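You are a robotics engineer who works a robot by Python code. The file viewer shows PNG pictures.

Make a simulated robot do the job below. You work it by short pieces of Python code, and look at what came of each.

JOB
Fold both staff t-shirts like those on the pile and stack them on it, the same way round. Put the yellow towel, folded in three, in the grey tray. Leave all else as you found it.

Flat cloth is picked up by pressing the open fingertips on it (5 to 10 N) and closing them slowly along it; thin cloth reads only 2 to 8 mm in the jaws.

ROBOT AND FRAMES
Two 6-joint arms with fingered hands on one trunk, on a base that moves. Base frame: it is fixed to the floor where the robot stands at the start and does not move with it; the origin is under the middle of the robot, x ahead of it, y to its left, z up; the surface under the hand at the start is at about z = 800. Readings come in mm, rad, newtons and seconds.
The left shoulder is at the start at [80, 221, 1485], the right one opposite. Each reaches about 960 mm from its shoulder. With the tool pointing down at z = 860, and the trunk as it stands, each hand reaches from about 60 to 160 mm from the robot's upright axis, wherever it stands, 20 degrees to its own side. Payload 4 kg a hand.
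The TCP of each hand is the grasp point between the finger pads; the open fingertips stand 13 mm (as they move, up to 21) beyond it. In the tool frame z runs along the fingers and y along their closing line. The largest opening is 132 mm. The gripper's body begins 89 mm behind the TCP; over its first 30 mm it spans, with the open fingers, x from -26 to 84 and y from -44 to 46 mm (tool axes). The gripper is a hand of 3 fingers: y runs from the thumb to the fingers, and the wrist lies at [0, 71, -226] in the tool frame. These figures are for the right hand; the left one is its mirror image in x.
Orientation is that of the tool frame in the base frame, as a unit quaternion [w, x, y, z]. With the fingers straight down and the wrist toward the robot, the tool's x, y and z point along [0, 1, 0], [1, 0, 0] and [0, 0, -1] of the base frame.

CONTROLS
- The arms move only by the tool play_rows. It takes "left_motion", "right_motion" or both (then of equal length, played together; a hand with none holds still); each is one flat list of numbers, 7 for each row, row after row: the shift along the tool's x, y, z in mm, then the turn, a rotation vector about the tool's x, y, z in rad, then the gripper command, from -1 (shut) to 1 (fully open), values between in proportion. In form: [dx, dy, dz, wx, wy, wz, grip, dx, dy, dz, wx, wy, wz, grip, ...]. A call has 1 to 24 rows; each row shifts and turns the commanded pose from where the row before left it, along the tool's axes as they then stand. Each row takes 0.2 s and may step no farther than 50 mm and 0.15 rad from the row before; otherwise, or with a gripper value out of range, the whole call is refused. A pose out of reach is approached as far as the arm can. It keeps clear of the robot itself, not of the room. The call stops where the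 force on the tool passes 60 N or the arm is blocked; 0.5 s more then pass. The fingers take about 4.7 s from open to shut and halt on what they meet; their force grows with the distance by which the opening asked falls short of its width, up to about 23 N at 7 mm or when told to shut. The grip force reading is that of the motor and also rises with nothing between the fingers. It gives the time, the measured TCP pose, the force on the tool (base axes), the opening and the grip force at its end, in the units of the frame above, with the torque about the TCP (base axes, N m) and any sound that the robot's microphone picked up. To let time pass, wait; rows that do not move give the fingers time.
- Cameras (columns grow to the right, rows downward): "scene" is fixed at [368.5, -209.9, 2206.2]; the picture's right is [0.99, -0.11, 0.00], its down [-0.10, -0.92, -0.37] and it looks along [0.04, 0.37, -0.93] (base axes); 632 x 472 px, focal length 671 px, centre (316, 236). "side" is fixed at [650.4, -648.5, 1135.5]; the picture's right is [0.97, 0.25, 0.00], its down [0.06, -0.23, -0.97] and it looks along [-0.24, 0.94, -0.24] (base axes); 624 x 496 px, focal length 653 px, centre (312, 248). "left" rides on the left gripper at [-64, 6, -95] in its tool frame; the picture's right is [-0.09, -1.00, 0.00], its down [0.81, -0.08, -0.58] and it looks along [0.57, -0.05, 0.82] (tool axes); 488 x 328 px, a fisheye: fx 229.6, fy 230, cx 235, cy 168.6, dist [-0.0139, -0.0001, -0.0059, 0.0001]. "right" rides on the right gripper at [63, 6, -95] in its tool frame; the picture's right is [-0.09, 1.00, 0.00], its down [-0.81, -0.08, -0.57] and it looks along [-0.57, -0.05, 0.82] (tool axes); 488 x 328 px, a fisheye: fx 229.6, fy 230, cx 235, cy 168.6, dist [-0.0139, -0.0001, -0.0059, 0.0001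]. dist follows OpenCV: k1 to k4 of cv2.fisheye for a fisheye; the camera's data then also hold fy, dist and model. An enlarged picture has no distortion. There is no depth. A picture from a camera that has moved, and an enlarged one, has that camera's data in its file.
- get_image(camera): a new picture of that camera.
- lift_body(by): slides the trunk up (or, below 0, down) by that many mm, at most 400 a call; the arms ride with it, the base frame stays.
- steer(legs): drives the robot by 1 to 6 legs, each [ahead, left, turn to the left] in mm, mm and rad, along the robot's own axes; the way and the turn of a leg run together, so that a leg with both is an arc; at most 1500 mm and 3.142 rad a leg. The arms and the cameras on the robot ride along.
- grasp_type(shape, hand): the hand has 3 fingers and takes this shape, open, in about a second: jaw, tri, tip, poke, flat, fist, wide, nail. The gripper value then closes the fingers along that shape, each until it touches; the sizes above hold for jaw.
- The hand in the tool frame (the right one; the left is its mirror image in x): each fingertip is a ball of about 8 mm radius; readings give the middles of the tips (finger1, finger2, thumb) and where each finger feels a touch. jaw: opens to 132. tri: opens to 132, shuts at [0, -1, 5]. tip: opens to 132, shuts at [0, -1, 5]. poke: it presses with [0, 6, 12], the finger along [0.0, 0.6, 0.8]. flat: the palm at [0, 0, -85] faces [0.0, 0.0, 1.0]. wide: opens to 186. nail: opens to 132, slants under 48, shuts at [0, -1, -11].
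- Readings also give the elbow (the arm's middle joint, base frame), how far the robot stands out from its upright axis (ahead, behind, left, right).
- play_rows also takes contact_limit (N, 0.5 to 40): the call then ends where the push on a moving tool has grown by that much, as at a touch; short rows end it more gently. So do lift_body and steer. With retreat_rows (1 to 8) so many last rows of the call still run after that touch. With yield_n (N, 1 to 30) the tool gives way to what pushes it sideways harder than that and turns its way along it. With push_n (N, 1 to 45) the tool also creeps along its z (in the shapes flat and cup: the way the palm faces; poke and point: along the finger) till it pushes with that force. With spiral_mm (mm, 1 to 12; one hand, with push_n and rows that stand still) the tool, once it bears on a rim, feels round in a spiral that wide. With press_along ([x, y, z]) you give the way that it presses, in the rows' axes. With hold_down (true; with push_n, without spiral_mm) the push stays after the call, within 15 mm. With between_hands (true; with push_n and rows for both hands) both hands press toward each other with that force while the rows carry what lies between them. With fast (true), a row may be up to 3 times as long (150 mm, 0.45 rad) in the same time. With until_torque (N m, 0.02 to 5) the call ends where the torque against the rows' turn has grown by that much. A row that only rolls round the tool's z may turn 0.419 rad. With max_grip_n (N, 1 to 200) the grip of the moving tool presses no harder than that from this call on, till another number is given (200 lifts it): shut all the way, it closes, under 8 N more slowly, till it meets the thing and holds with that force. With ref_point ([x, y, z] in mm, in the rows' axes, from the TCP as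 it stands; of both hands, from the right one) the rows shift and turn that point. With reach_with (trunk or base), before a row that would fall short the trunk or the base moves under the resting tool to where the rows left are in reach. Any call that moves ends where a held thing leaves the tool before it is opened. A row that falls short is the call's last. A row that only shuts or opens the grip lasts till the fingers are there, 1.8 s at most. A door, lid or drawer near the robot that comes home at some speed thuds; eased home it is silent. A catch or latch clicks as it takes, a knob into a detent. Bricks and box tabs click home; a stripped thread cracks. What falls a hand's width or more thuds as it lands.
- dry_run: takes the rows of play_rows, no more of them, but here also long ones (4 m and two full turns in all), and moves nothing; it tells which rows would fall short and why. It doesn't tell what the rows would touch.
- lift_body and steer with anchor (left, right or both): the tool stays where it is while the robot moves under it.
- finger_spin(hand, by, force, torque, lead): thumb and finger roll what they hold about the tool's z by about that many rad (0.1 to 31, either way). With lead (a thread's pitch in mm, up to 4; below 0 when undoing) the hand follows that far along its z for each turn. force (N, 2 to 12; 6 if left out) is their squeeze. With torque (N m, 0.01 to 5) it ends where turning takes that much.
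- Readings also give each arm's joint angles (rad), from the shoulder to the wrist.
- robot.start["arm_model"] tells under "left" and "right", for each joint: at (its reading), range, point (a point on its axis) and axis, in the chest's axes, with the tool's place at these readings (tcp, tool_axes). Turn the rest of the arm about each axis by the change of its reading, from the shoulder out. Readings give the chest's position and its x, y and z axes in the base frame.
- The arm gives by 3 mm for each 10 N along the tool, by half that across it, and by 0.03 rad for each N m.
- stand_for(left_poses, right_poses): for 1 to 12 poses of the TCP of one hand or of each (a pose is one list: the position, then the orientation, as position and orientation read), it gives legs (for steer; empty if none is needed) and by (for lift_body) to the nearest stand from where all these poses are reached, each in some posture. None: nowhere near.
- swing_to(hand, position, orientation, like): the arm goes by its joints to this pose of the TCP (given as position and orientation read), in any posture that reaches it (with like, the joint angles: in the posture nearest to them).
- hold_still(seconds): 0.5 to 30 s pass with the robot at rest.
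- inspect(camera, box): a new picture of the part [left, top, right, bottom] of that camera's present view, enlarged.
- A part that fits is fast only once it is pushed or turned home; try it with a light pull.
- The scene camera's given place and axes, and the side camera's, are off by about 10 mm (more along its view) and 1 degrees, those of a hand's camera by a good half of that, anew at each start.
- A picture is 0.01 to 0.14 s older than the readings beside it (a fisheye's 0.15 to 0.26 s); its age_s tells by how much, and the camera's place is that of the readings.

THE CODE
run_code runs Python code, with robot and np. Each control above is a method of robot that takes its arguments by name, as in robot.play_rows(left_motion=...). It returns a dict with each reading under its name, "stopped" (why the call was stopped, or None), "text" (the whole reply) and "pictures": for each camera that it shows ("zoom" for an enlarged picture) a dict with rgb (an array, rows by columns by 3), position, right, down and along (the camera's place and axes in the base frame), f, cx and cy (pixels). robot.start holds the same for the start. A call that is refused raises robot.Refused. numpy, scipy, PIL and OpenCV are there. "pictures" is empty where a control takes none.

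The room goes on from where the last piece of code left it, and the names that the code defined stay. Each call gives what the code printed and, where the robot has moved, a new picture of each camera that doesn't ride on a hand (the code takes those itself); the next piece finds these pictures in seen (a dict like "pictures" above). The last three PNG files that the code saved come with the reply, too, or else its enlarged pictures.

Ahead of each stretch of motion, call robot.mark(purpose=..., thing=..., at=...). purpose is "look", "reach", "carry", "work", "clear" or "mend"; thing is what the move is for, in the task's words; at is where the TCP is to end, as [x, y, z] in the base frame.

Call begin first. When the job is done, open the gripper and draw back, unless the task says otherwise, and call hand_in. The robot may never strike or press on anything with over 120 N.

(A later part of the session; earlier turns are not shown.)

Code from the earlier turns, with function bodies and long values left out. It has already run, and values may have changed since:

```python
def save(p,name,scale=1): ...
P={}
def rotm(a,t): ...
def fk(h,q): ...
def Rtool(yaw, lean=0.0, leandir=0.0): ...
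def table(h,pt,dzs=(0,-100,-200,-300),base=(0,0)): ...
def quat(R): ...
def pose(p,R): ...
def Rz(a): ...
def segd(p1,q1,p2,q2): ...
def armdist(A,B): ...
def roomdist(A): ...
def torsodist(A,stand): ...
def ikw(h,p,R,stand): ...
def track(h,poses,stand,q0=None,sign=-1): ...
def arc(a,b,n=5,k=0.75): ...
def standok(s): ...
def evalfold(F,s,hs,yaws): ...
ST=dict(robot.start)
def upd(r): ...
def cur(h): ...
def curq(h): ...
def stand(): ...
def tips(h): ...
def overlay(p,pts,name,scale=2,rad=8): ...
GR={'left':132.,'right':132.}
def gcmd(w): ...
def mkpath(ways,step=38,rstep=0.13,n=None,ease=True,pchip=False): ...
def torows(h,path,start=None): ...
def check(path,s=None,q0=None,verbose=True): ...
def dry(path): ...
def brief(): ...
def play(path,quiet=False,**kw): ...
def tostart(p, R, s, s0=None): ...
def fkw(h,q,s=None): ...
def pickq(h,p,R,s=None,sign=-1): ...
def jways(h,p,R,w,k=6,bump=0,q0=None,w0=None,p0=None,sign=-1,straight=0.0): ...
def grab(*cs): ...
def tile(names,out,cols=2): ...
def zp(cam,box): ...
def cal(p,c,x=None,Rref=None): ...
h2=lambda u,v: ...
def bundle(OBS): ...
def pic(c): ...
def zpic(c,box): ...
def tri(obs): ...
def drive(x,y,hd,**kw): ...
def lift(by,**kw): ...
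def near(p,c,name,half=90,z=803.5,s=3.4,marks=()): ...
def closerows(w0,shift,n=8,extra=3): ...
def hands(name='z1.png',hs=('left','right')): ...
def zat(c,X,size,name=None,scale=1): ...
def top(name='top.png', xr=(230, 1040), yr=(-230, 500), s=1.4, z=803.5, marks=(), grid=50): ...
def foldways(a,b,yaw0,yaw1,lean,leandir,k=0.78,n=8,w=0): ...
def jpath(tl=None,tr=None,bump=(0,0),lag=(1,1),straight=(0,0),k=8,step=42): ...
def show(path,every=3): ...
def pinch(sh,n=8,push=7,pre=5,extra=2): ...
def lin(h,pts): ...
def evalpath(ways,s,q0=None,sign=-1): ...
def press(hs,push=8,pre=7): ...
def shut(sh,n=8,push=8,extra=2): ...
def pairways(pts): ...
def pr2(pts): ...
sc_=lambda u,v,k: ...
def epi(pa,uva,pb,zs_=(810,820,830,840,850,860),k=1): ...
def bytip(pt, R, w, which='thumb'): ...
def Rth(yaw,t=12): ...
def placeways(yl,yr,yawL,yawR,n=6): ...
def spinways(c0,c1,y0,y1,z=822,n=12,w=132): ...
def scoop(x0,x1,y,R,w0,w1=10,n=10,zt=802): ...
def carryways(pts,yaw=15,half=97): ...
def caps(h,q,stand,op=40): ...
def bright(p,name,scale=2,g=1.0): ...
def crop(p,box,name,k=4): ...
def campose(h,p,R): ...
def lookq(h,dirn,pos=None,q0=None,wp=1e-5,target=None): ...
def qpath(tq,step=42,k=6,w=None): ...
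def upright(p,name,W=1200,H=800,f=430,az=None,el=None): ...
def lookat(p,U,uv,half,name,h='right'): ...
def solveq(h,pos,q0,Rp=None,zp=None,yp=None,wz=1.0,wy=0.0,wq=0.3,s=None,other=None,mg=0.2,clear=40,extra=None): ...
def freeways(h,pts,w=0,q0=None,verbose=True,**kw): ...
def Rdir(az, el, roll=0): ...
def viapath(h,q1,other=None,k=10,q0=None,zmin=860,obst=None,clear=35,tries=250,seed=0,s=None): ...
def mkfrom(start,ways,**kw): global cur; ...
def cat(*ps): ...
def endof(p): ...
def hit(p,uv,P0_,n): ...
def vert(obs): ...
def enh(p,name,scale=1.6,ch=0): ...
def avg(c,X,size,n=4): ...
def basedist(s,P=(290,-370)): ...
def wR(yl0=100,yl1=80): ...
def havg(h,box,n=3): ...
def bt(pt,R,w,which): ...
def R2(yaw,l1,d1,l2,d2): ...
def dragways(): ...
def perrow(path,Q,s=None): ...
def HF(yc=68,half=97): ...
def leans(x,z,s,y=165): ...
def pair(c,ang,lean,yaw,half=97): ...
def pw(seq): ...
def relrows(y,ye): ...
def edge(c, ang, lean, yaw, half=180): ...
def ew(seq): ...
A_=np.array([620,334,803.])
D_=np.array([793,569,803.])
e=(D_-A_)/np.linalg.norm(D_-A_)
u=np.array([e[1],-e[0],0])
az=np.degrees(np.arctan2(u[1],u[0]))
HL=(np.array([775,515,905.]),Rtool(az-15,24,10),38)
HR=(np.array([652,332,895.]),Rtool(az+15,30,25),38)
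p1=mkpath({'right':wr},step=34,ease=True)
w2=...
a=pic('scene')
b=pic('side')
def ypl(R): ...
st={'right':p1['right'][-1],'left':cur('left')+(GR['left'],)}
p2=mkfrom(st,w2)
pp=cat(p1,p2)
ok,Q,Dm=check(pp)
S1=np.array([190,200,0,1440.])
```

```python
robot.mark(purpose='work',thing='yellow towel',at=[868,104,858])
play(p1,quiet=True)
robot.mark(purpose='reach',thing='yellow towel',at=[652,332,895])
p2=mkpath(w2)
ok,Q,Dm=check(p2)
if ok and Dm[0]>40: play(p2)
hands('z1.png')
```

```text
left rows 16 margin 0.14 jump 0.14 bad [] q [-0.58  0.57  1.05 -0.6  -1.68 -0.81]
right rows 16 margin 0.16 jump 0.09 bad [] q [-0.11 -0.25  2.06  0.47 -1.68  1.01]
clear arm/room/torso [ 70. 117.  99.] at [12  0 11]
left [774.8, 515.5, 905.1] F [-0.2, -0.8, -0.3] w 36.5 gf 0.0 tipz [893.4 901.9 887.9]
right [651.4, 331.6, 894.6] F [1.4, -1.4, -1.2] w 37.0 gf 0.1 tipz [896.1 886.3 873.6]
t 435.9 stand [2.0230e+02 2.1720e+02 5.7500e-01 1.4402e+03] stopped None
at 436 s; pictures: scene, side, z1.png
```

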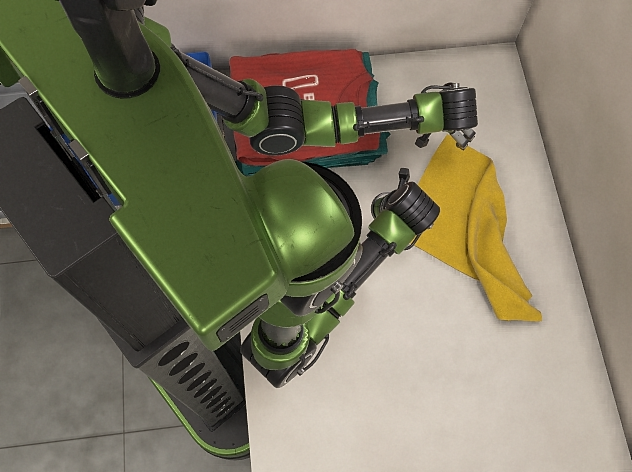

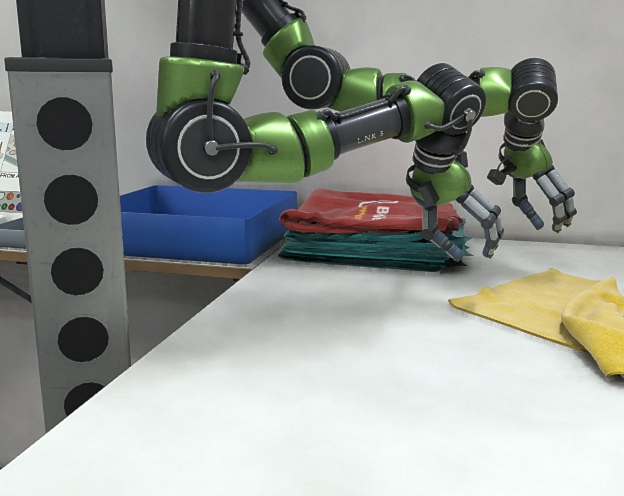

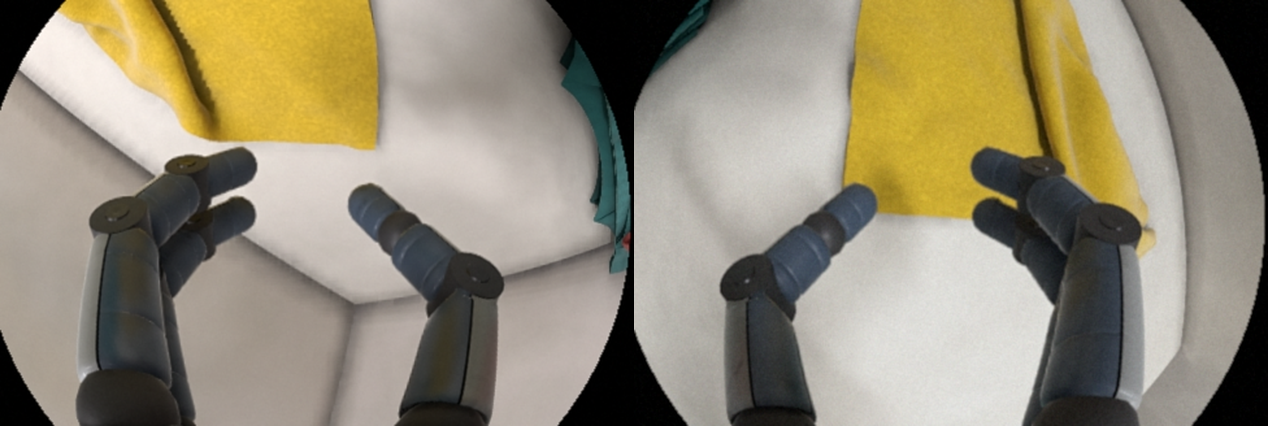

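```python
near(P['left'],(780,530),'nl.png',half=100,z=805,s=3.0)
near(P['right'],(660,350),'nr.png',half=100,z=805,s=3.0)
tile(['nl.png','nr.png'],'z1.png')
top('top.png',xr=(560,1030),yr=(20,620),s=1.7,z=805);
```

```text
at 436 s; pictures: z1.png, top.png
```

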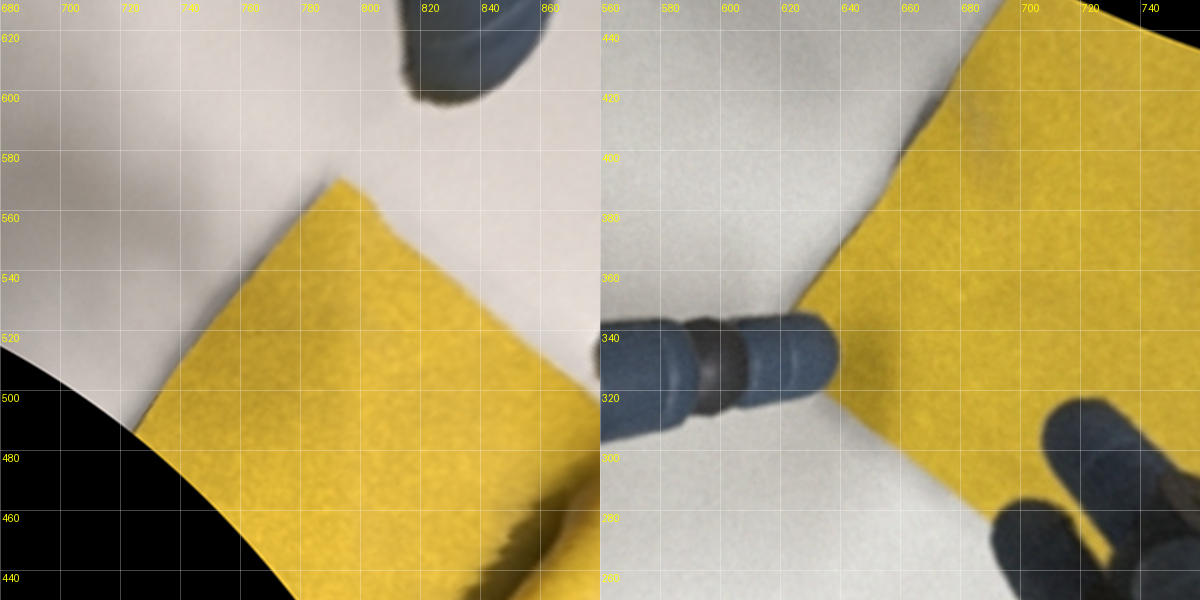

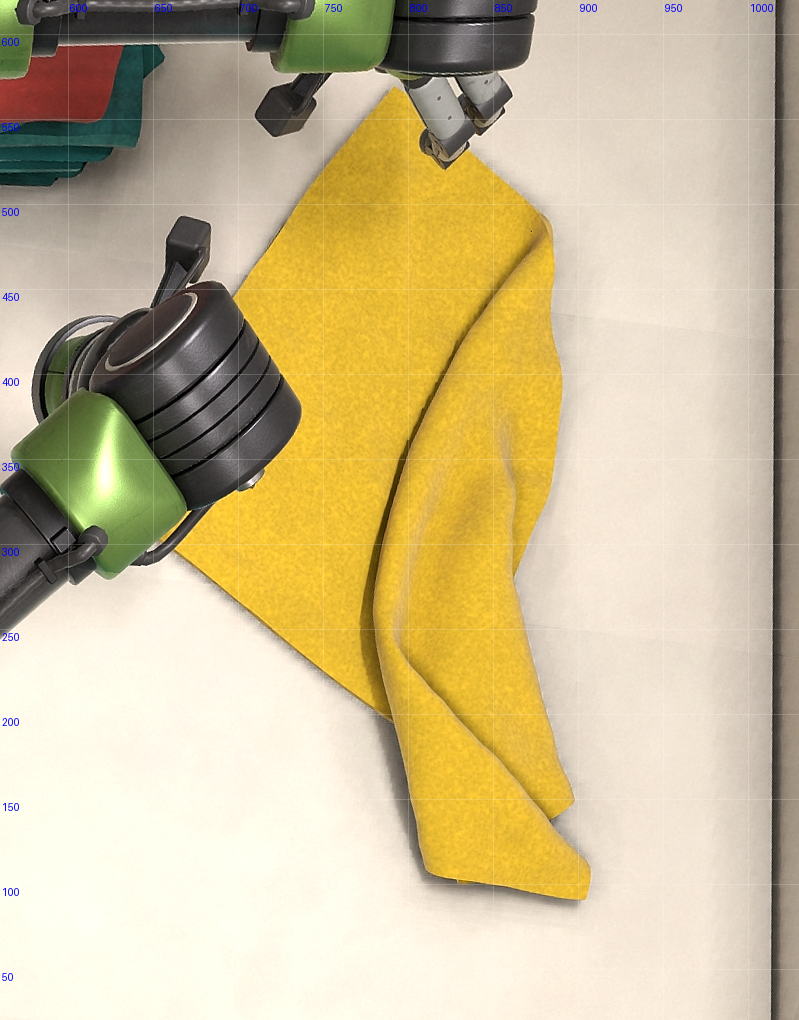

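```python
A_=np.array([617,334,803.]); D_=np.array([793,571,803.]); e=(D_-A_)/np.linalg.norm(D_-A_); u=np.array([e[1],-e[0],0]); az=np.degrees(np.arctan2(u[1],u[0])); Wd=np.linalg.norm(D_-A_); print(az,Wd)
hf=Wd/2-26
c0=(A_+D_)/2+35*u
def liftways(yc,x1=850,z1=1250,l1=76):
    return pw([((c0[0],c0[1],815),az,0,az,hf),((c0[0]+8,c0[1]-22,890),az+2,14,az+4,hf),((c0[0]+35,c0[1]-85,1020),az*0.62,42,az*0.5,hf),((x1-35,yc+55,1160),az*0.2,64,az*0.12,hf),((x1,yc,z1),0,l1,0,hf)])
for cz in (1440,1480,1520):
  for bx,by in ((190,200),(200,230),(215,260),(190,260)):
    s=(bx,by,0,cz); r=evalpath(liftways(200),s)
    print(s,None if r is None else (round(r[0],2),np.round(r[1])))
def pourways(x0,yc):
    return pw([((x0,yc,1250),0,76,0,hf),((x0-20,yc,1190),0,70,0,hf),((x0-150,yc,1060),0,56,0,hf),((x0-310,yc,910),0,36,0,hf),((x0-230,yc,890),0,25,0,hf),((x0-160,yc,828),0,5,0,hf)])
for cz in (1440,1480,1520,1560):
  for bx in (0,40,80):
    s=(bx,200,0,cz); r=evalpath(pourways(bx+660,200),s); r2=evalpath(pourways(bx+720,200),s)
    print(s,[None if r is None else (round(r[0],2),np.round(r[1])) for r in (r,r2)])
    break
```

```text
-36.59817173140916 295.2033197645311
(190, 200, 0, 1440) None
(200, 230, 0, 1440) None
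(215, 260, 0, 1440) None
(190, 260, 0, 1440) None
(190, 200, 0, 1480) None
(200, 230, 0, 1480) None
(215, 260, 0, 1480) None
(190, 260, 0, 1480) None
(190, 200, 0, 1520) None
(200, 230, 0, 1520) None
(215, 260, 0, 1520) None
(190, 260, 0, 1520) None
(0, 200, 0, 1440) [None, None]
(0, 200, 0, 1480) [None, (np.float64(0.02), array([ 71., 111., 122.]))]
(0, 200, 0, 1520) [(np.float64(0.08), array([ 71., 111., 125.])), (np.float64(0.14), array([ 71., 111., 122.]))]
(0, 200, 0, 1560) [(np.float64(0.25), array([ 71., 111., 125.])), None]
at 436 s; pictures: none, as the robot has not moved
```

```python
def lr(h,p,yaw,s,ld=None,mg=0.08):
    out=[]
    for l in range(-20,100,4):
        so=[a for a in ikw(h,p,Rtool(yaw,l,yaw if ld is None else ld),s) if a[0][4]<0 and a[1]>mg and a[0][2]>0.3+mg]
        if so: out.append(l)
    return (out[0],out[-1]) if out else None
s=(190,200,0,1440)
W=liftways(200)
for i in range(5):
    print([ (h,np.round(W[h][i][0]).tolist(),lr(h,W[h][i][0],ypl(W[h][i][1])[0] if i else az,s)) for h in W])
for cz in (1440,1500,1560):
    s=(40,200,0,cz); W=pourways(760,200)
    print(cz,[(np.round(a[0][[0,2]]).tolist(),lr('left',a[0],0,s)) for a in W['left']])
```

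```text
[('left', [806.0, 529.0, 815.0], (4, 92)), ('right', [661.0, 334.0, 815.0], (-16, 72))]
[('left', [810.0, 510.0, 890.0], (24, 96)), ('right', [672.0, 310.0, 890.0], (0, 96))]
[('left', [815.0, 459.0, 1020.0], (52, 96)), ('right', [721.0, 234.0, 1020.0], (56, 96))]
[('left', [830.0, 376.0, 1160.0], (68, 96)), ('right', [800.0, 134.0, 1160.0], (72, 96))]
[('left', [850.0, 322.0, 1250.0], (80, 96)), ('right', [850.0, 78.0, 1250.0], (80, 96))]
1440 [([760.0, 1250.0], (76, 96)), ([740.0, 1190.0], (68, 96)), ([610.0, 1060.0], (60, 96)), ([450.0, 910.0], (40, 96)), ([530.0, 890.0], (36, 96)), ([600.0, 828.0], (24, 96))]
1500 [([760.0, 1250.0], (68, 96)), ([740.0, 1190.0], (64, 96)), ([610.0, 1060.0], (52, 96)), ([450.0, 910.0], (32, 96)), ([530.0, 890.0], (28, 96)), ([600.0, 828.0], (0, 96))]
1560 [([760.0, 1250.0], (60, 96)), ([740.0, 1190.0], (56, 96)), ([610.0, 1060.0], (44, 96)), ([450.0, 910.0], (20, 96)), ([530.0, 890.0], (16, 96)), ([600.0, 828.0], (12, 88))]
at 436 s; pictures: none, as the robot has not moved
```

```python
PLp=np.r_[(c0+hf*e)[:2],813]; PRp=np.r_[(c0-hf*e)[:2],813]
for cz in (1440,1480,1520,1560):
    res=[]
    for bx in (160,190,220,250,280):
      for by in (160,200,240,280,310):
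        for hd in (-0.15,0,0.15):
          s=(bx,by,hd,cz)
          if not standok(s): continue
          for dl in (0,-15):
            r=evalpath({'left':[(PLp,Rtool(az+dl)),(PLp+[0,0,14],Rtool(az+dl))],'right':[(PRp,Rtool(az)),(PRp+[0,0,14],Rtool(az))]},s)
            if r and r[1].min()>35: res.append((round(r[0],2),bx,by,hd,dl,np.round(r[1]).tolist()))
    res.sort(reverse=True); print(cz,res[:6]); print('   hd0',[a for a in res if a[3]==0][:5])
```

```text
1440 [(np.float64(0.27), 190, 200, 0, -15, [74.0, 96.0, 202.0]), (np.float64(0.24), 220, 160, 0, -15, [66.0, 96.0, 193.0]), (np.float64(0.23), 250, 160, 0.15, -15, [70.0, 96.0, 198.0]), (np.float64(0.23), 220, 200, 0.15, -15, [74.0, 96.0, 205.0]), (np.float64(0.23), 160, 240, -0.15, -15, [74.0, 96.0, 203.0]), (np.float64(0.22), 190, 240, 0, -15, [74.0, 97.0, 206.0])]
   hd0 [(np.float64(0.27), 190, 200, 0, -15, [74.0, 96.0, 202.0]), (np.float64(0.24), 220, 160, 0, -15, [66.0, 96.0, 193.0]), (np.float64(0.22), 190, 240, 0, -15, [74.0, 97.0, 206.0]), (np.float64(0.2), 190, 160, 0, -15, [71.0, 96.0, 199.0]), (np.float64(0.19), 250, 160, 0, -15, [63.0, 96.0, 189.0])]
1480 [(np.float64(0.3), 250, 160, 0, -15, [67.0, 96.0, 189.0]), (np.float64(0.28), 220, 240, 0, -15, [74.0, 96.0, 202.0]), (np.float64(0.27), 220, 200, 0, -15, [74.0, 96.0, 198.0]), (np.float64(0.26), 280, 160, 0, -15, [64.0, 96.0, 185.0]), (np.float64(0.26), 250, 240, 0.15, -15, [74.0, 96.0, 194.0]), (np.float64(0.26), 220, 200, -0.15, -15, [73.0, 96.0, 186.0])]
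   hd0 [(np.float64(0.3), 250, 160, 0, -15, [67.0, 96.0, 189.0]), (np.float64(0.28), 220, 240, 0, -15, [74.0, 96.0, 202.0]), (np.float64(0.27), 220, 200, 0, -15, [74.0, 96.0, 198.0]), (np.float64(0.26), 280, 160, 0, -15, [64.0, 96.0, 185.0]), (np.float64(0.25), 250, 200, 0, -15, [74.0, 96.0, 193.0])]
1520 [(np.float64(0.38), 280, 160, 0, -15, [71.0, 96.0, 185.0]), (np.float64(0.33), 280, 200, 0, -15, [74.0, 96.0, 190.0]), (np.float64(0.3), 280, 160, 0, 0, [72.0, 96.0, 185.0]), (np.float64(0.3), 250, 240, -0.15, -15, [74.0, 96.0, 189.0]), (np.float64(0.29), 280, 240, 0, -15, [74.0, 96.0, 189.0]), (np.float64(0.25), 280, 280, 0, -15, [74.0, 96.0, 184.0])]
   hd0 [(np.float64(0.38), 280, 160, 0, -15, [71.0, 96.0, 185.0]), (np.float64(0.33), 280, 200, 0, -15, [74.0, 96.0, 190.0]), (np.float64(0.3), 280, 160, 0, 0, [72.0, 96.0, 185.0]), (np.float64(0.29), 280, 240, 0, -15, [74.0, 96.0, 189.0]), (np.float64(0.25), 280, 280, 0, -15, [74.0, 96.0, 184.0])]
1560 [(np.float64(0.11), 280, 240, 0, -15, [74.0, 96.0, 195.0]), (np.float64(0.1), 280, 280, 0, -15, [74.0, 96.0, 193.0]), (np.float64(0.05), 280, 200, 0, -15, [74.0, 96.0, 190.0]), (np.float64(0.03), 280, 310, 0, -15, [74.0, 96.0, 189.0])]
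   hd0 [(np.float64(0.11), 280, 240, 0, -15, [74.0, 96.0, 195.0]), (np.float64(0.1), 280, 280, 0, -15, [74.0, 96.0, 193.0]), (np.float64(0.05), 280, 200, 0, -15, [74.0, 96.0, 190.0]), (np.float64(0.03), 280, 310, 0, -15, [74.0, 96.0, 189.0])]
at 436 s; pictures: none, as the robot has not moved
```

```python
robot.mark(purpose='reach',thing='yellow towel',at=[float(v) for v in PRp])
drive(195,200,0.0,anchor='both')
for h in ('left','right'): print(h,np.round(curq(h),2),ypl(cur(h)[1]))
hands('z2.png')
near(P['left'],(780,530),'nl.png',half=100,z=805,s=3.0,marks=[D_,PLp])
near(P['right'],(660,350),'nr.png',half=100,z=805,s=3.0,marks=[A_,PRp])
tile(['nl.png','nr.png'],'z1.png')
```

```text
left [775.6, 515.4, 904.7] F [-0.7, -1.1, 0.0] w 36.5 gf 0.1 tipz [892.9 901.4 887.6]
right [651.4, 332.0, 894.7] F [0.8, -1.0, -1.3] w 37.0 gf 0.1 tipz [896.1 886.4 873.7]
t 441.3 stand [ 1.9240e+02  2.0270e+02 -3.0000e-03  1.4402e+03] stopped None
left [ 0.05  0.2   1.62 -0.62 -1.81 -0.97] (-52, 24, 9)
right [-0.69  0.15  1.66  0.47 -1.66  1.  ] (-21, 30, 25)
at 441 s; pictures: scene, side, z2.png, z1.png
```

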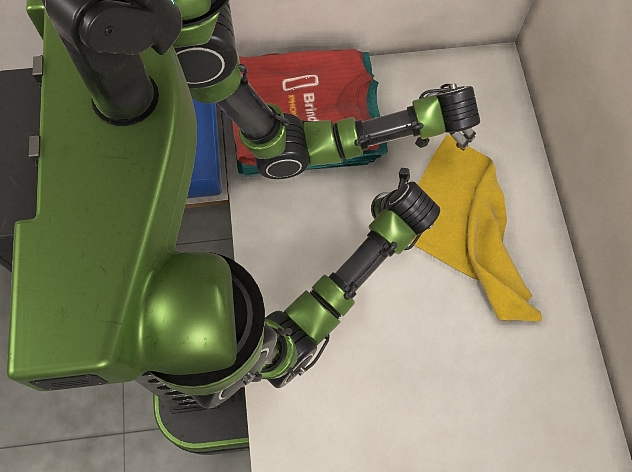

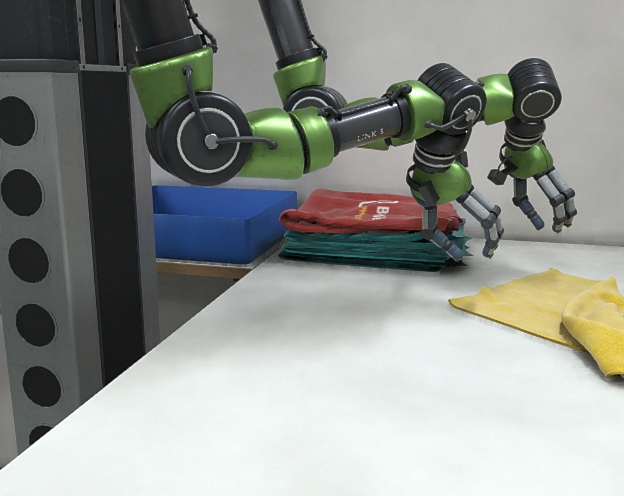

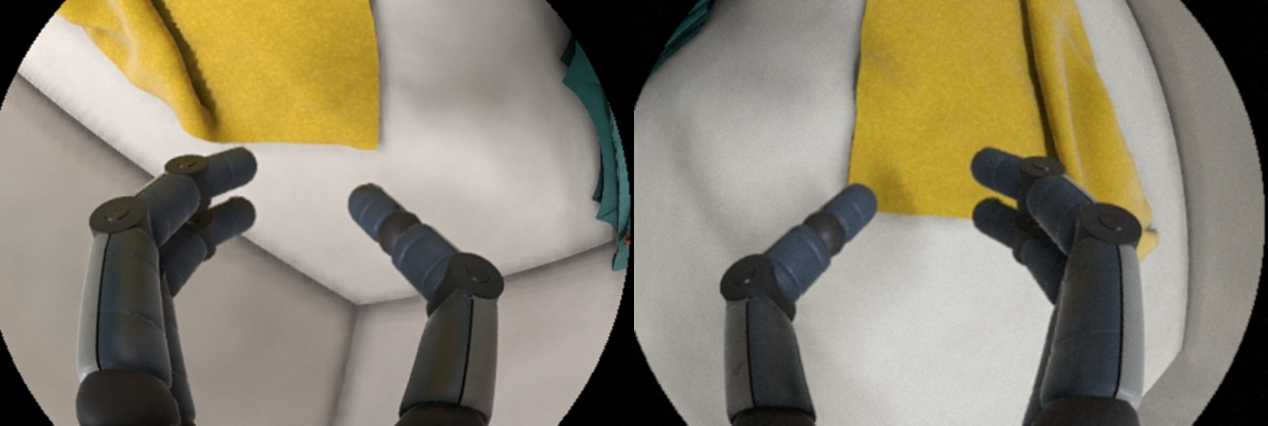

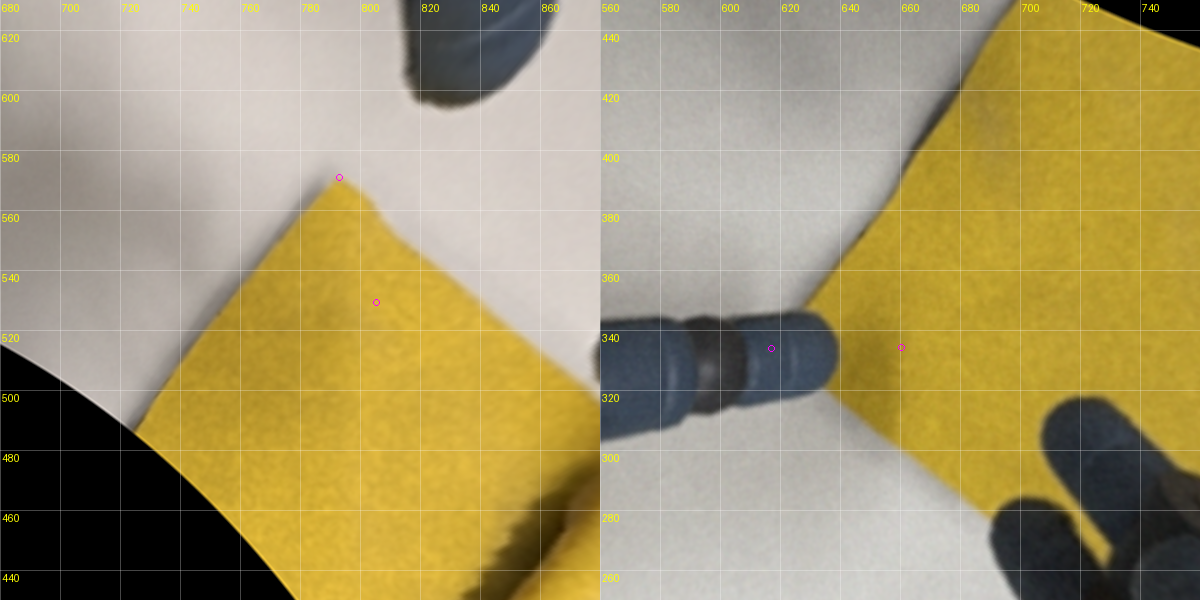

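```python
PLp=np.array([805.5,529.5,824]); PRp=np.array([663,332,824.])
pth=mkpath({'left':[((796,525,858),Rtool(az-15,10,5),37),(PLp,Rtool(az-15),37)],'right':[((660,332,856),Rtool(az+6,11,25),37),(PRp,Rtool(az),37)]},step=25,rstep=0.1)
ok,Q,Dm=check(pth)
if ok and Dm[0]>40:
    robot.mark(purpose='reach',thing='yellow towel',at=[663,332,815])
    play(pth,quiet=True)
    press(['left','right'],8,7)
    brief()
    hands('z1.png')
```

```text
left rows 8 margin 0.18 jump 0.18 bad [] q [ 0.09  0.65  0.69 -0.58 -1.74 -0.97]
right rows 8 margin 0.27 jump 0.12 bad [] q [-0.6   0.49  0.96  0.66 -1.69  1.24]
clear arm/room/torso [ 65. 107. 176.] at [0 7 0]
touch {'left': ([803.0, 803.8, 804.4], 8.6), 'right': ([804.0, 803.3, 804.9], 6.9)}
left [806.6, 528.0, 816.2] F [-2.1, -0.6, 8.6] w 37.3 gf 0.1 tipz [803.  803.8 804.4]
right [663.7, 331.1, 816.9] F [-1.0, 0.3, 6.9] w 37.8 gf 0.1 tipz [804.  803.3 804.9]
t 445.9 stand [ 1.9240e+02  2.0270e+02 -3.0000e-03  1.4402e+03] stopped None
at 446 s; pictures: scene, side, z1.png
```

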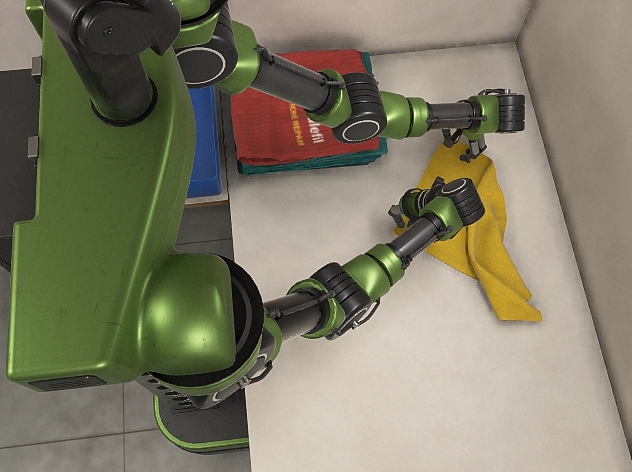

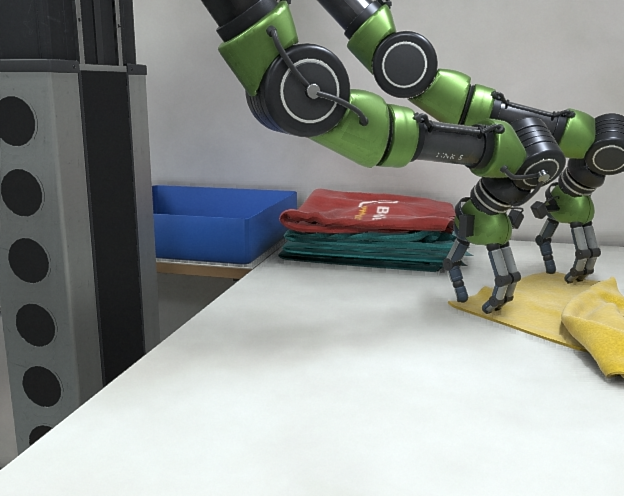

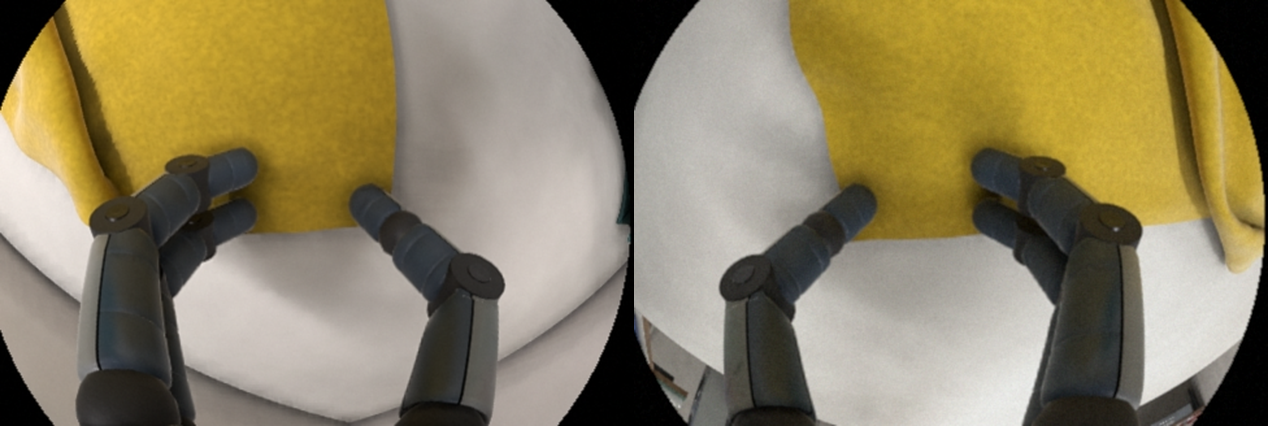

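```python
robot.mark(purpose='work',thing='yellow towel',at=[663,332,816])
shut({'left':0,'right':0},n=9,push=8)
hands('z1.png')
zat('side',[700,380,815],330,'z2.png',1.4);
```

```text
left [807.4, 527.6, 813.8] F [0.5, -1.7, 7.5] w 11.6 gf 23.0 tipz [801.7 803.4 804.6]
right [664.4, 330.7, 813.9] F [0.4, -2.2, 8.0] w 11.5 gf 23.0 tipz [802.4 803.7 804. ]
t 450.7 stand [ 1.9240e+02  2.0260e+02 -3.0000e-03  1.4403e+03] stopped None
at 452 s; pictures: scene, side, z1.png, z2.png
```

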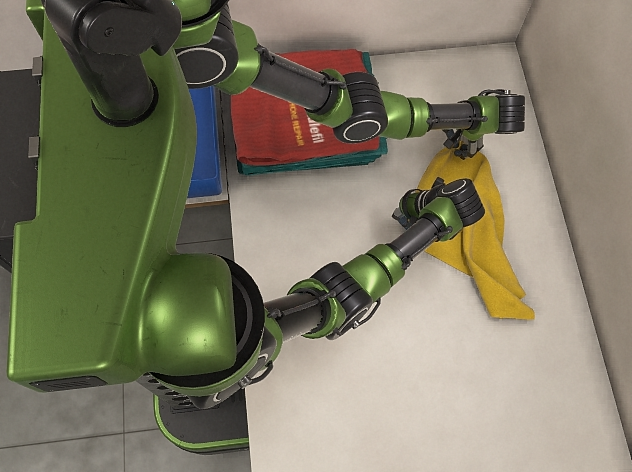

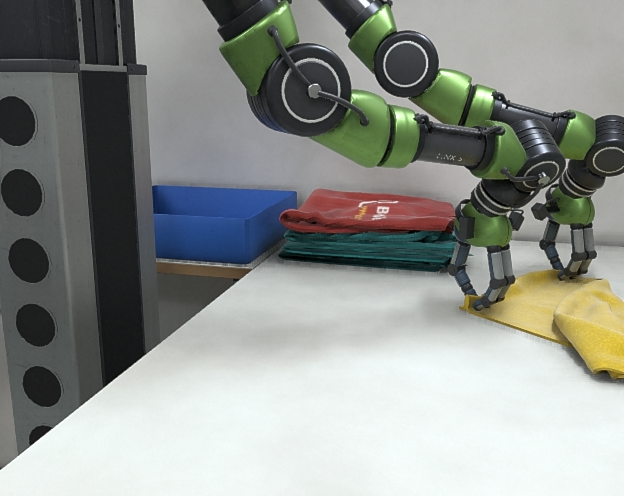

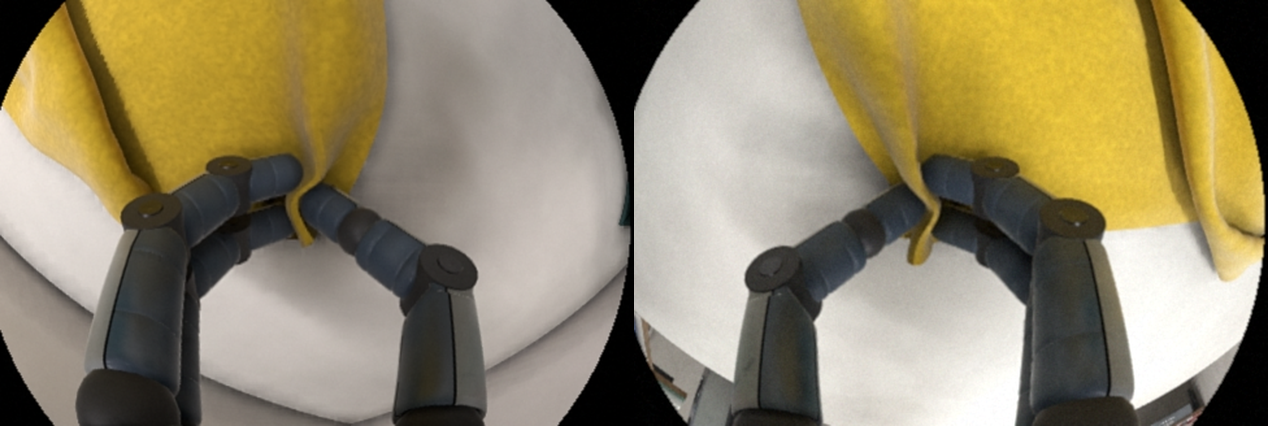

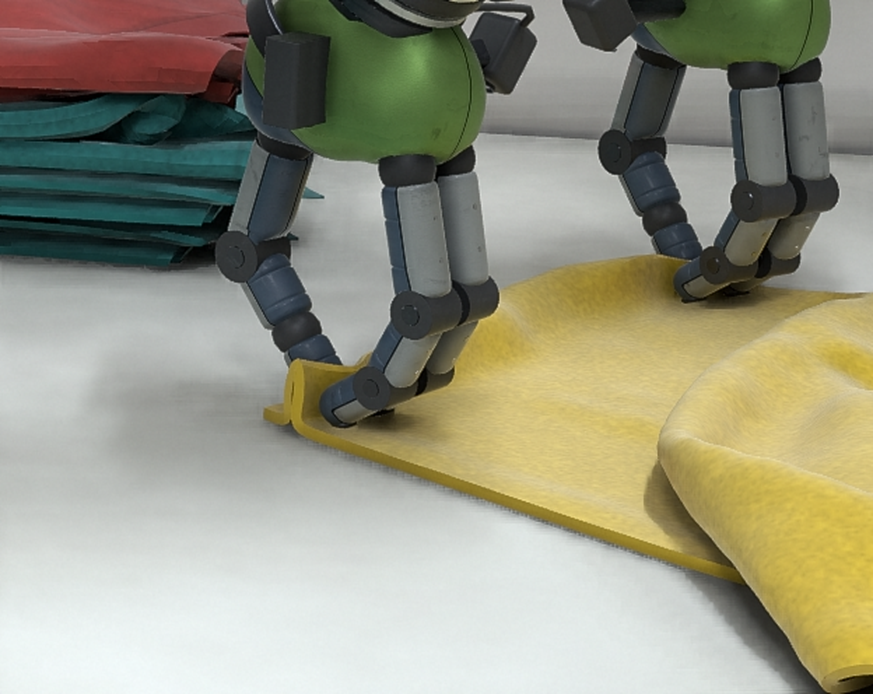

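```python
def pr(c,ang,lean,yaw,half=121,dl=-10,dr=0,ld=None):
    n=np.array([-np.sin(np.radians(ang)),np.cos(np.radians(ang)),0]); ld=yaw if ld is None else ld
    return {'left':(np.array(c,float)+half*n,Rtool(yaw+dl,lean,ld),0),'right':(np.array(c,float)-half*n,Rtool(yaw+dr,lean,ld),0)}
def prs(seq): 
    L=[pr(*a) for a in seq]; return {h:[a[h] for a in L] for h in ('left','right')}
pl_,pr_=cur('left')[0],cur('right')[0]; print(np.linalg.norm(pl_-pr_))
cc=(pl_+pr_)/2
s2=tuple(np.array(stand())+[0,0,0,125])
W=prs([((cc[0]+8,cc[1]-30,985),az+3,24,az+4,121,-14,0,-20),((cc[0]+40,cc[1]-100,1080),az*0.62,50,az*0.55,121,-12,0,-12),((845,255,1185),az*0.2,64,az*0.15,121,-10,0,-4),((880,205,1262),0,70,0,121,-8,0,0)])
st={h:(cur(h)[0]+[0,0,125],cur(h)[1],0) for h in ('left','right')}
pth=mkfrom(st,W,step=32)
ok,Q,Dm=check(pth,s=s2)
print([round(np.linalg.norm(a[0]-b[0])) for a,b in zip(pth['left'],pth['right'])])
```

```text
243.34876206794235
left rows 18 margin 0.25 jump 0.21 bad [] q [-0.25  0.29  1.96 -0.21 -1.76  0.07]
right rows 18 margin 0.26 jump 0.13 bad [] q [-0.24  0.3   1.96 -0.12 -1.75  0.19]
clear arm/room/torso [ 70. 112. 171.] at [17 17  7]
[243, 243, 242, 242, 242, 242, 242, 242, 242, 242, 242, 242, 242, 242, 242, 242, 242, 242]
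at 452 s; pictures: none, as the robot has not moved
```

```python
robot.mark(purpose='work',thing='yellow towel',at=[880,84,1262])
lift(125)
if min(ST['left_opening'] if 'left_opening' in ST else 9,ST['right_opening'] if 'right_opening' in ST else 9)>3:
    pth=mkpath(W,step=32)
    ok,Q,Dm=check(pth)
    if ok and Dm[0]>40: play(pth)
hands('z1.png')
```

```text
left [806.8, 528.7, 934.2] F [-0.1, 0.0, 0.0] w 11.2 gf 23.2 tipz [923.1 923.7 925. ]
right [664.5, 331.6, 934.7] F [-1.0, 0.7, -0.7] w 11.4 gf 22.9 tipz [923.2 923.8 924.9]
t 454.1 stand [ 1.9240e+02  2.0270e+02 -3.0000e-03  1.5655e+03] stopped None
left rows 18 margin 0.25 jump 0.22 bad [] q [-0.25  0.29  1.96 -0.21 -1.76  0.07]
right rows 18 margin 0.26 jump 0.14 bad [] q [-0.24  0.3   1.96 -0.12 -1.75  0.19]
clear arm/room/torso [ 70. 112. 171.] at [17 17  7]
left [879.2, 324.6, 1262.9] F [-0.5, -0.6, -0.1] w 8.7 gf 22.5 tipz [1260.1 1264.9 1249.4]
right [880.1, 82.2, 1262.0] F [0.5, -3.1, -2.4] w 10.6 gf 22.8 tipz [1260.5 1259.9 1247.5]
t 459.1 stand [ 1.9240e+02  2.0270e+02 -3.0000e-03  1.5655e+03] stopped None
at 460 s; pictures: scene, side, z1.png
```

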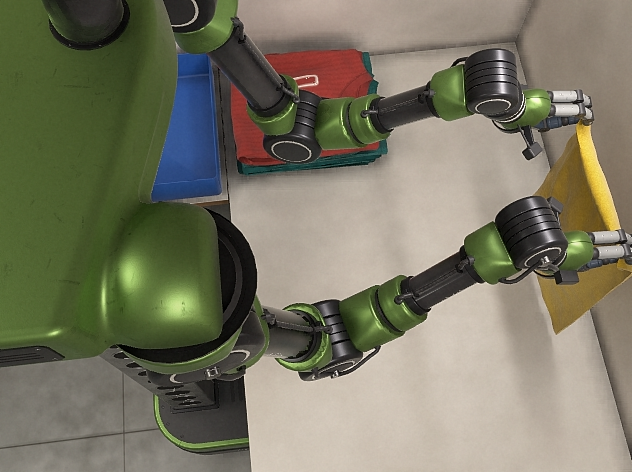

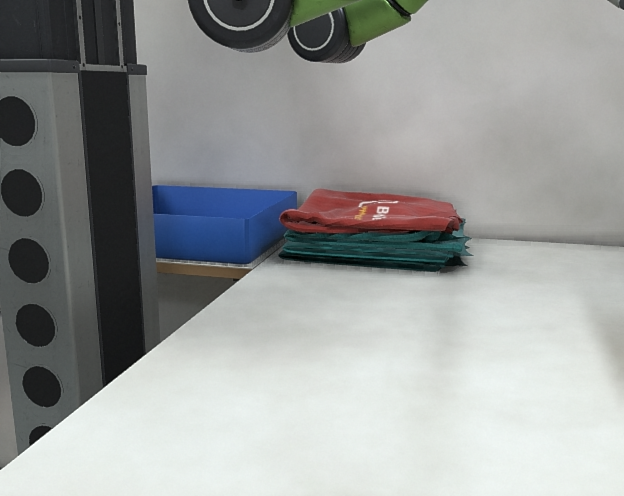

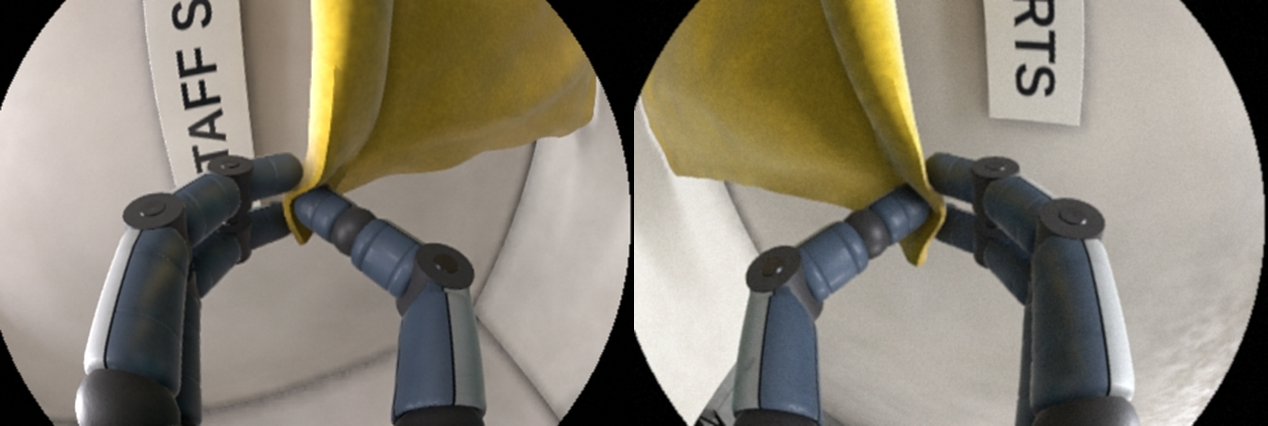

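```python
robot.mark(purpose='carry',thing='yellow towel',at=[735,100,1262])
drive(47,220,0.0)
robot.hold_still(seconds=0.5) if False else None
zat('side',[745,200,900],420,'z2.png',1.5);
hands('z1.png')
```

```text
left [735.2, 343.9, 1261.6] F [-0.7, -0.8, -0.1] w 8.7 gf 22.6 tipz [1258.8 1263.6 1248.1]
right [736.3, 101.7, 1261.2] F [0.7, -3.0, -1.0] w 10.6 gf 22.4 tipz [1259.7 1259.1 1246.7]
t 461.9 stand [ 4.6600e+01  2.2070e+02 -4.0000e-03  1.5655e+03] stopped None
at 463 s; pictures: scene, side, z2.png, z1.png
```

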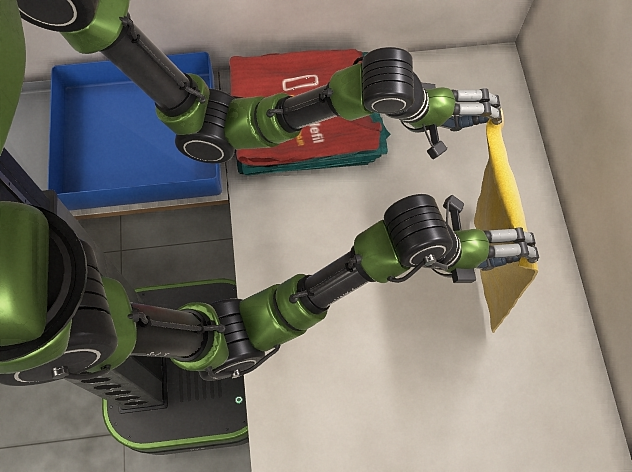

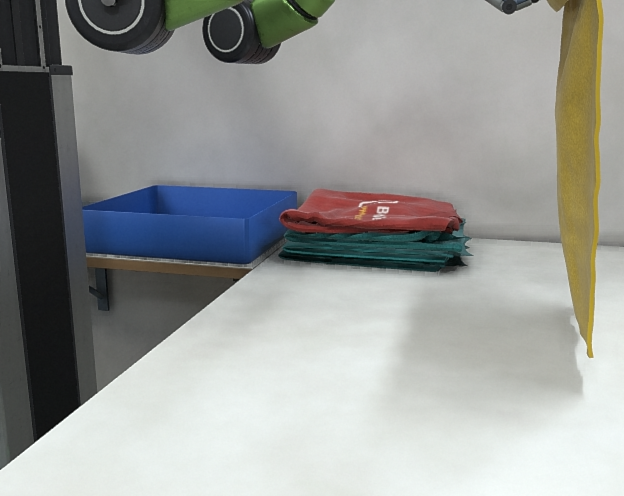

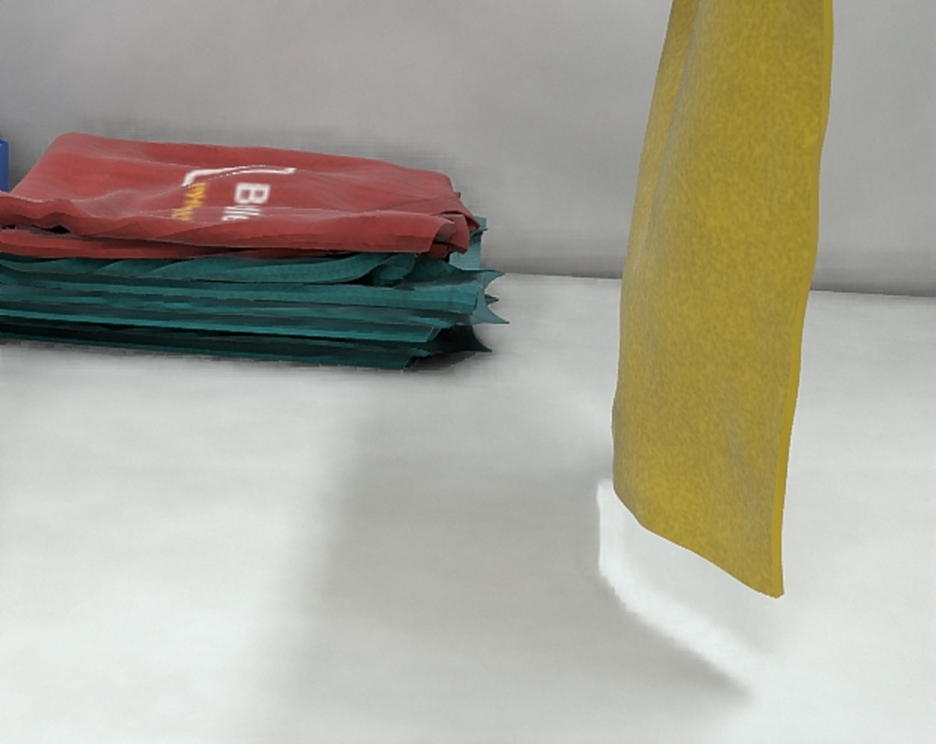

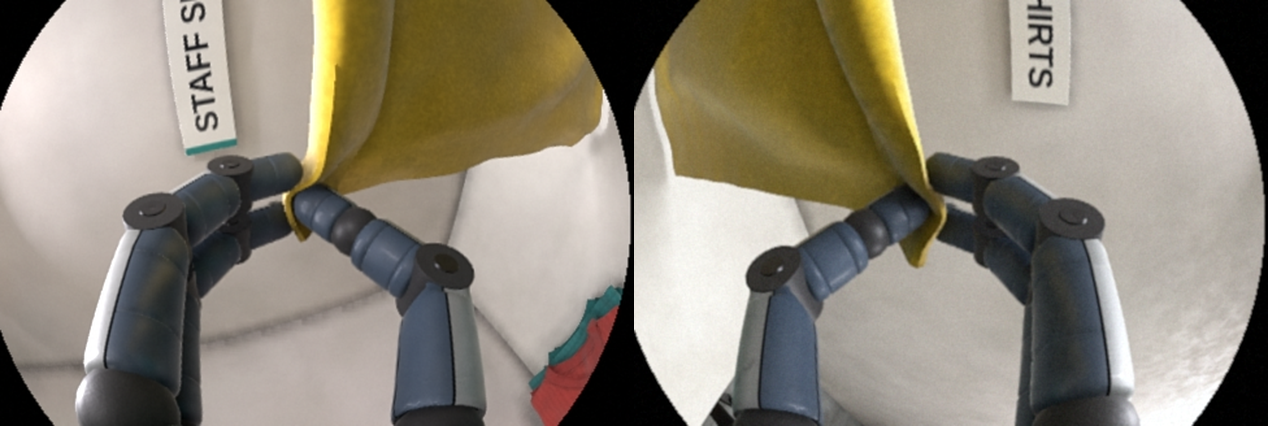

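```python
a=pic('scene'); b=pic('side')
try:
    print(tri([(a,(493,332)),(b,(591,358))]))
except Exception as ex: print(ex)
zs=zat('scene',[760,200,900],520,'z1.png',1.5)
zt=zat('side',[745,90,1200],200,'z2.png',1.3)
```

```text
(array([785.09153679,  71.8200777 , 842.91762952]), [1.4, 1.4])
at 467 s; pictures: z1.png, z2.png
```

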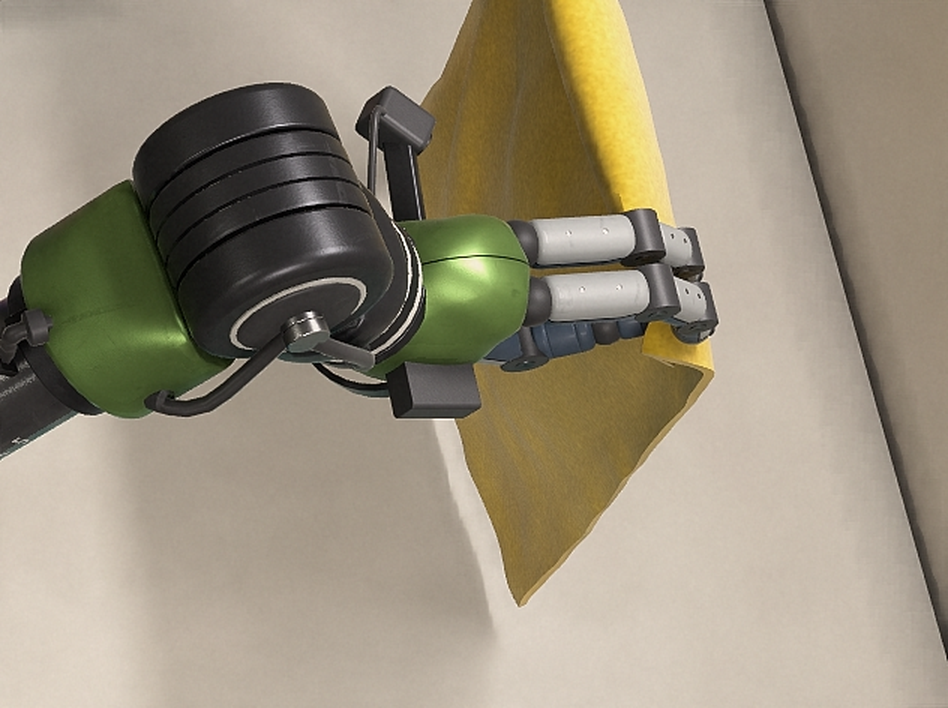

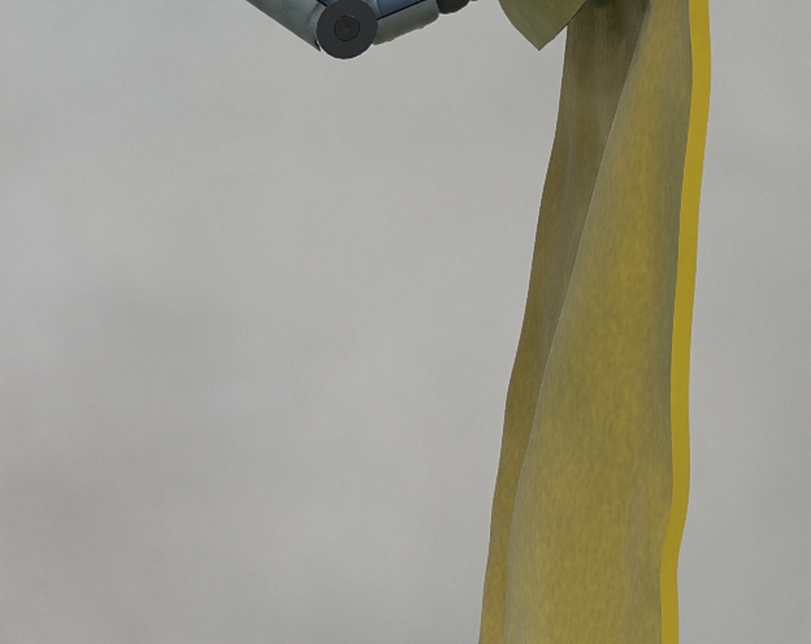

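```python
yc=222.5; hf=118.5
s=stand()
for x,z in ((715,1200),(640,1110),(550,1020),(450,930),(410,895),(465,908),(520,880),(548,826)):
    print((x,z),[lr(h,[x,yc+sg*hf,z],yw,s,0,0.12) for h,sg,yw in (('left',1,-8),('right',-1,0))])
W=prs([((712,yc,1200),0,64,0,hf,-8),((636,yc,1110),0,55,0,hf,-8),((545,yc,1020),0,44,0,hf,-8),((452,yc,932),0,32,0,hf,-8),((412,yc,897),0,26,0,hf,-8)])
pth=mkpath(W,step=26); ok,Q,Dm=check(pth)
```

```text
(715, 1200) [(60, 96), (60, 96)]
(640, 1110) [(52, 96), (52, 96)]
(550, 1020) [(40, 96), (40, 96)]
(450, 930) [(28, 96), (24, 96)]
(410, 895) [(20, 96), (20, 96)]
(465, 908) [(24, 96), (20, 96)]
(520, 880) [(16, 96), (16, 96)]
(548, 826) [(4, 92), (4, 92)]
left rows 21 margin 0.24 jump 0.04 bad [] q [-0.41 -0.27  1.76  0.02 -1.75  0.3 ]
right rows 21 margin 0.26 jump 0.04 bad [] q [-0.39 -0.27  1.77  0.09 -1.72  0.39]
clear arm/room/torso [ 65. 167. 125.] at [ 4 20 20]
at 467 s; pictures: none, as the robot has not moved
```

```python
robot.mark(purpose='work',thing='yellow towel',at=[412,104,897])
play(pth)
top('top.png',xr=(350,850),yr=(20,420),s=2.0,z=805);
zat('side',[600,100,840],470,'z2.png',1.7);
hands('z1.png')
```

```text
left [410.7, 340.6, 897.7] F [0.5, 0.0, 0.4] w 8.2 gf 23.1 tipz [889.6 890.3 886.2]
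right [411.1, 103.9, 898.5] F [0.7, -1.3, -0.6] w 10.5 gf 23.2 tipz [891.5 891.2 887.7]
t 472.1 stand [ 4.6600e+01  2.2070e+02 -4.0000e-03  1.5655e+03] stopped None
at 472 s; pictures: scene, side, top.png, z2.png, z1.png
```

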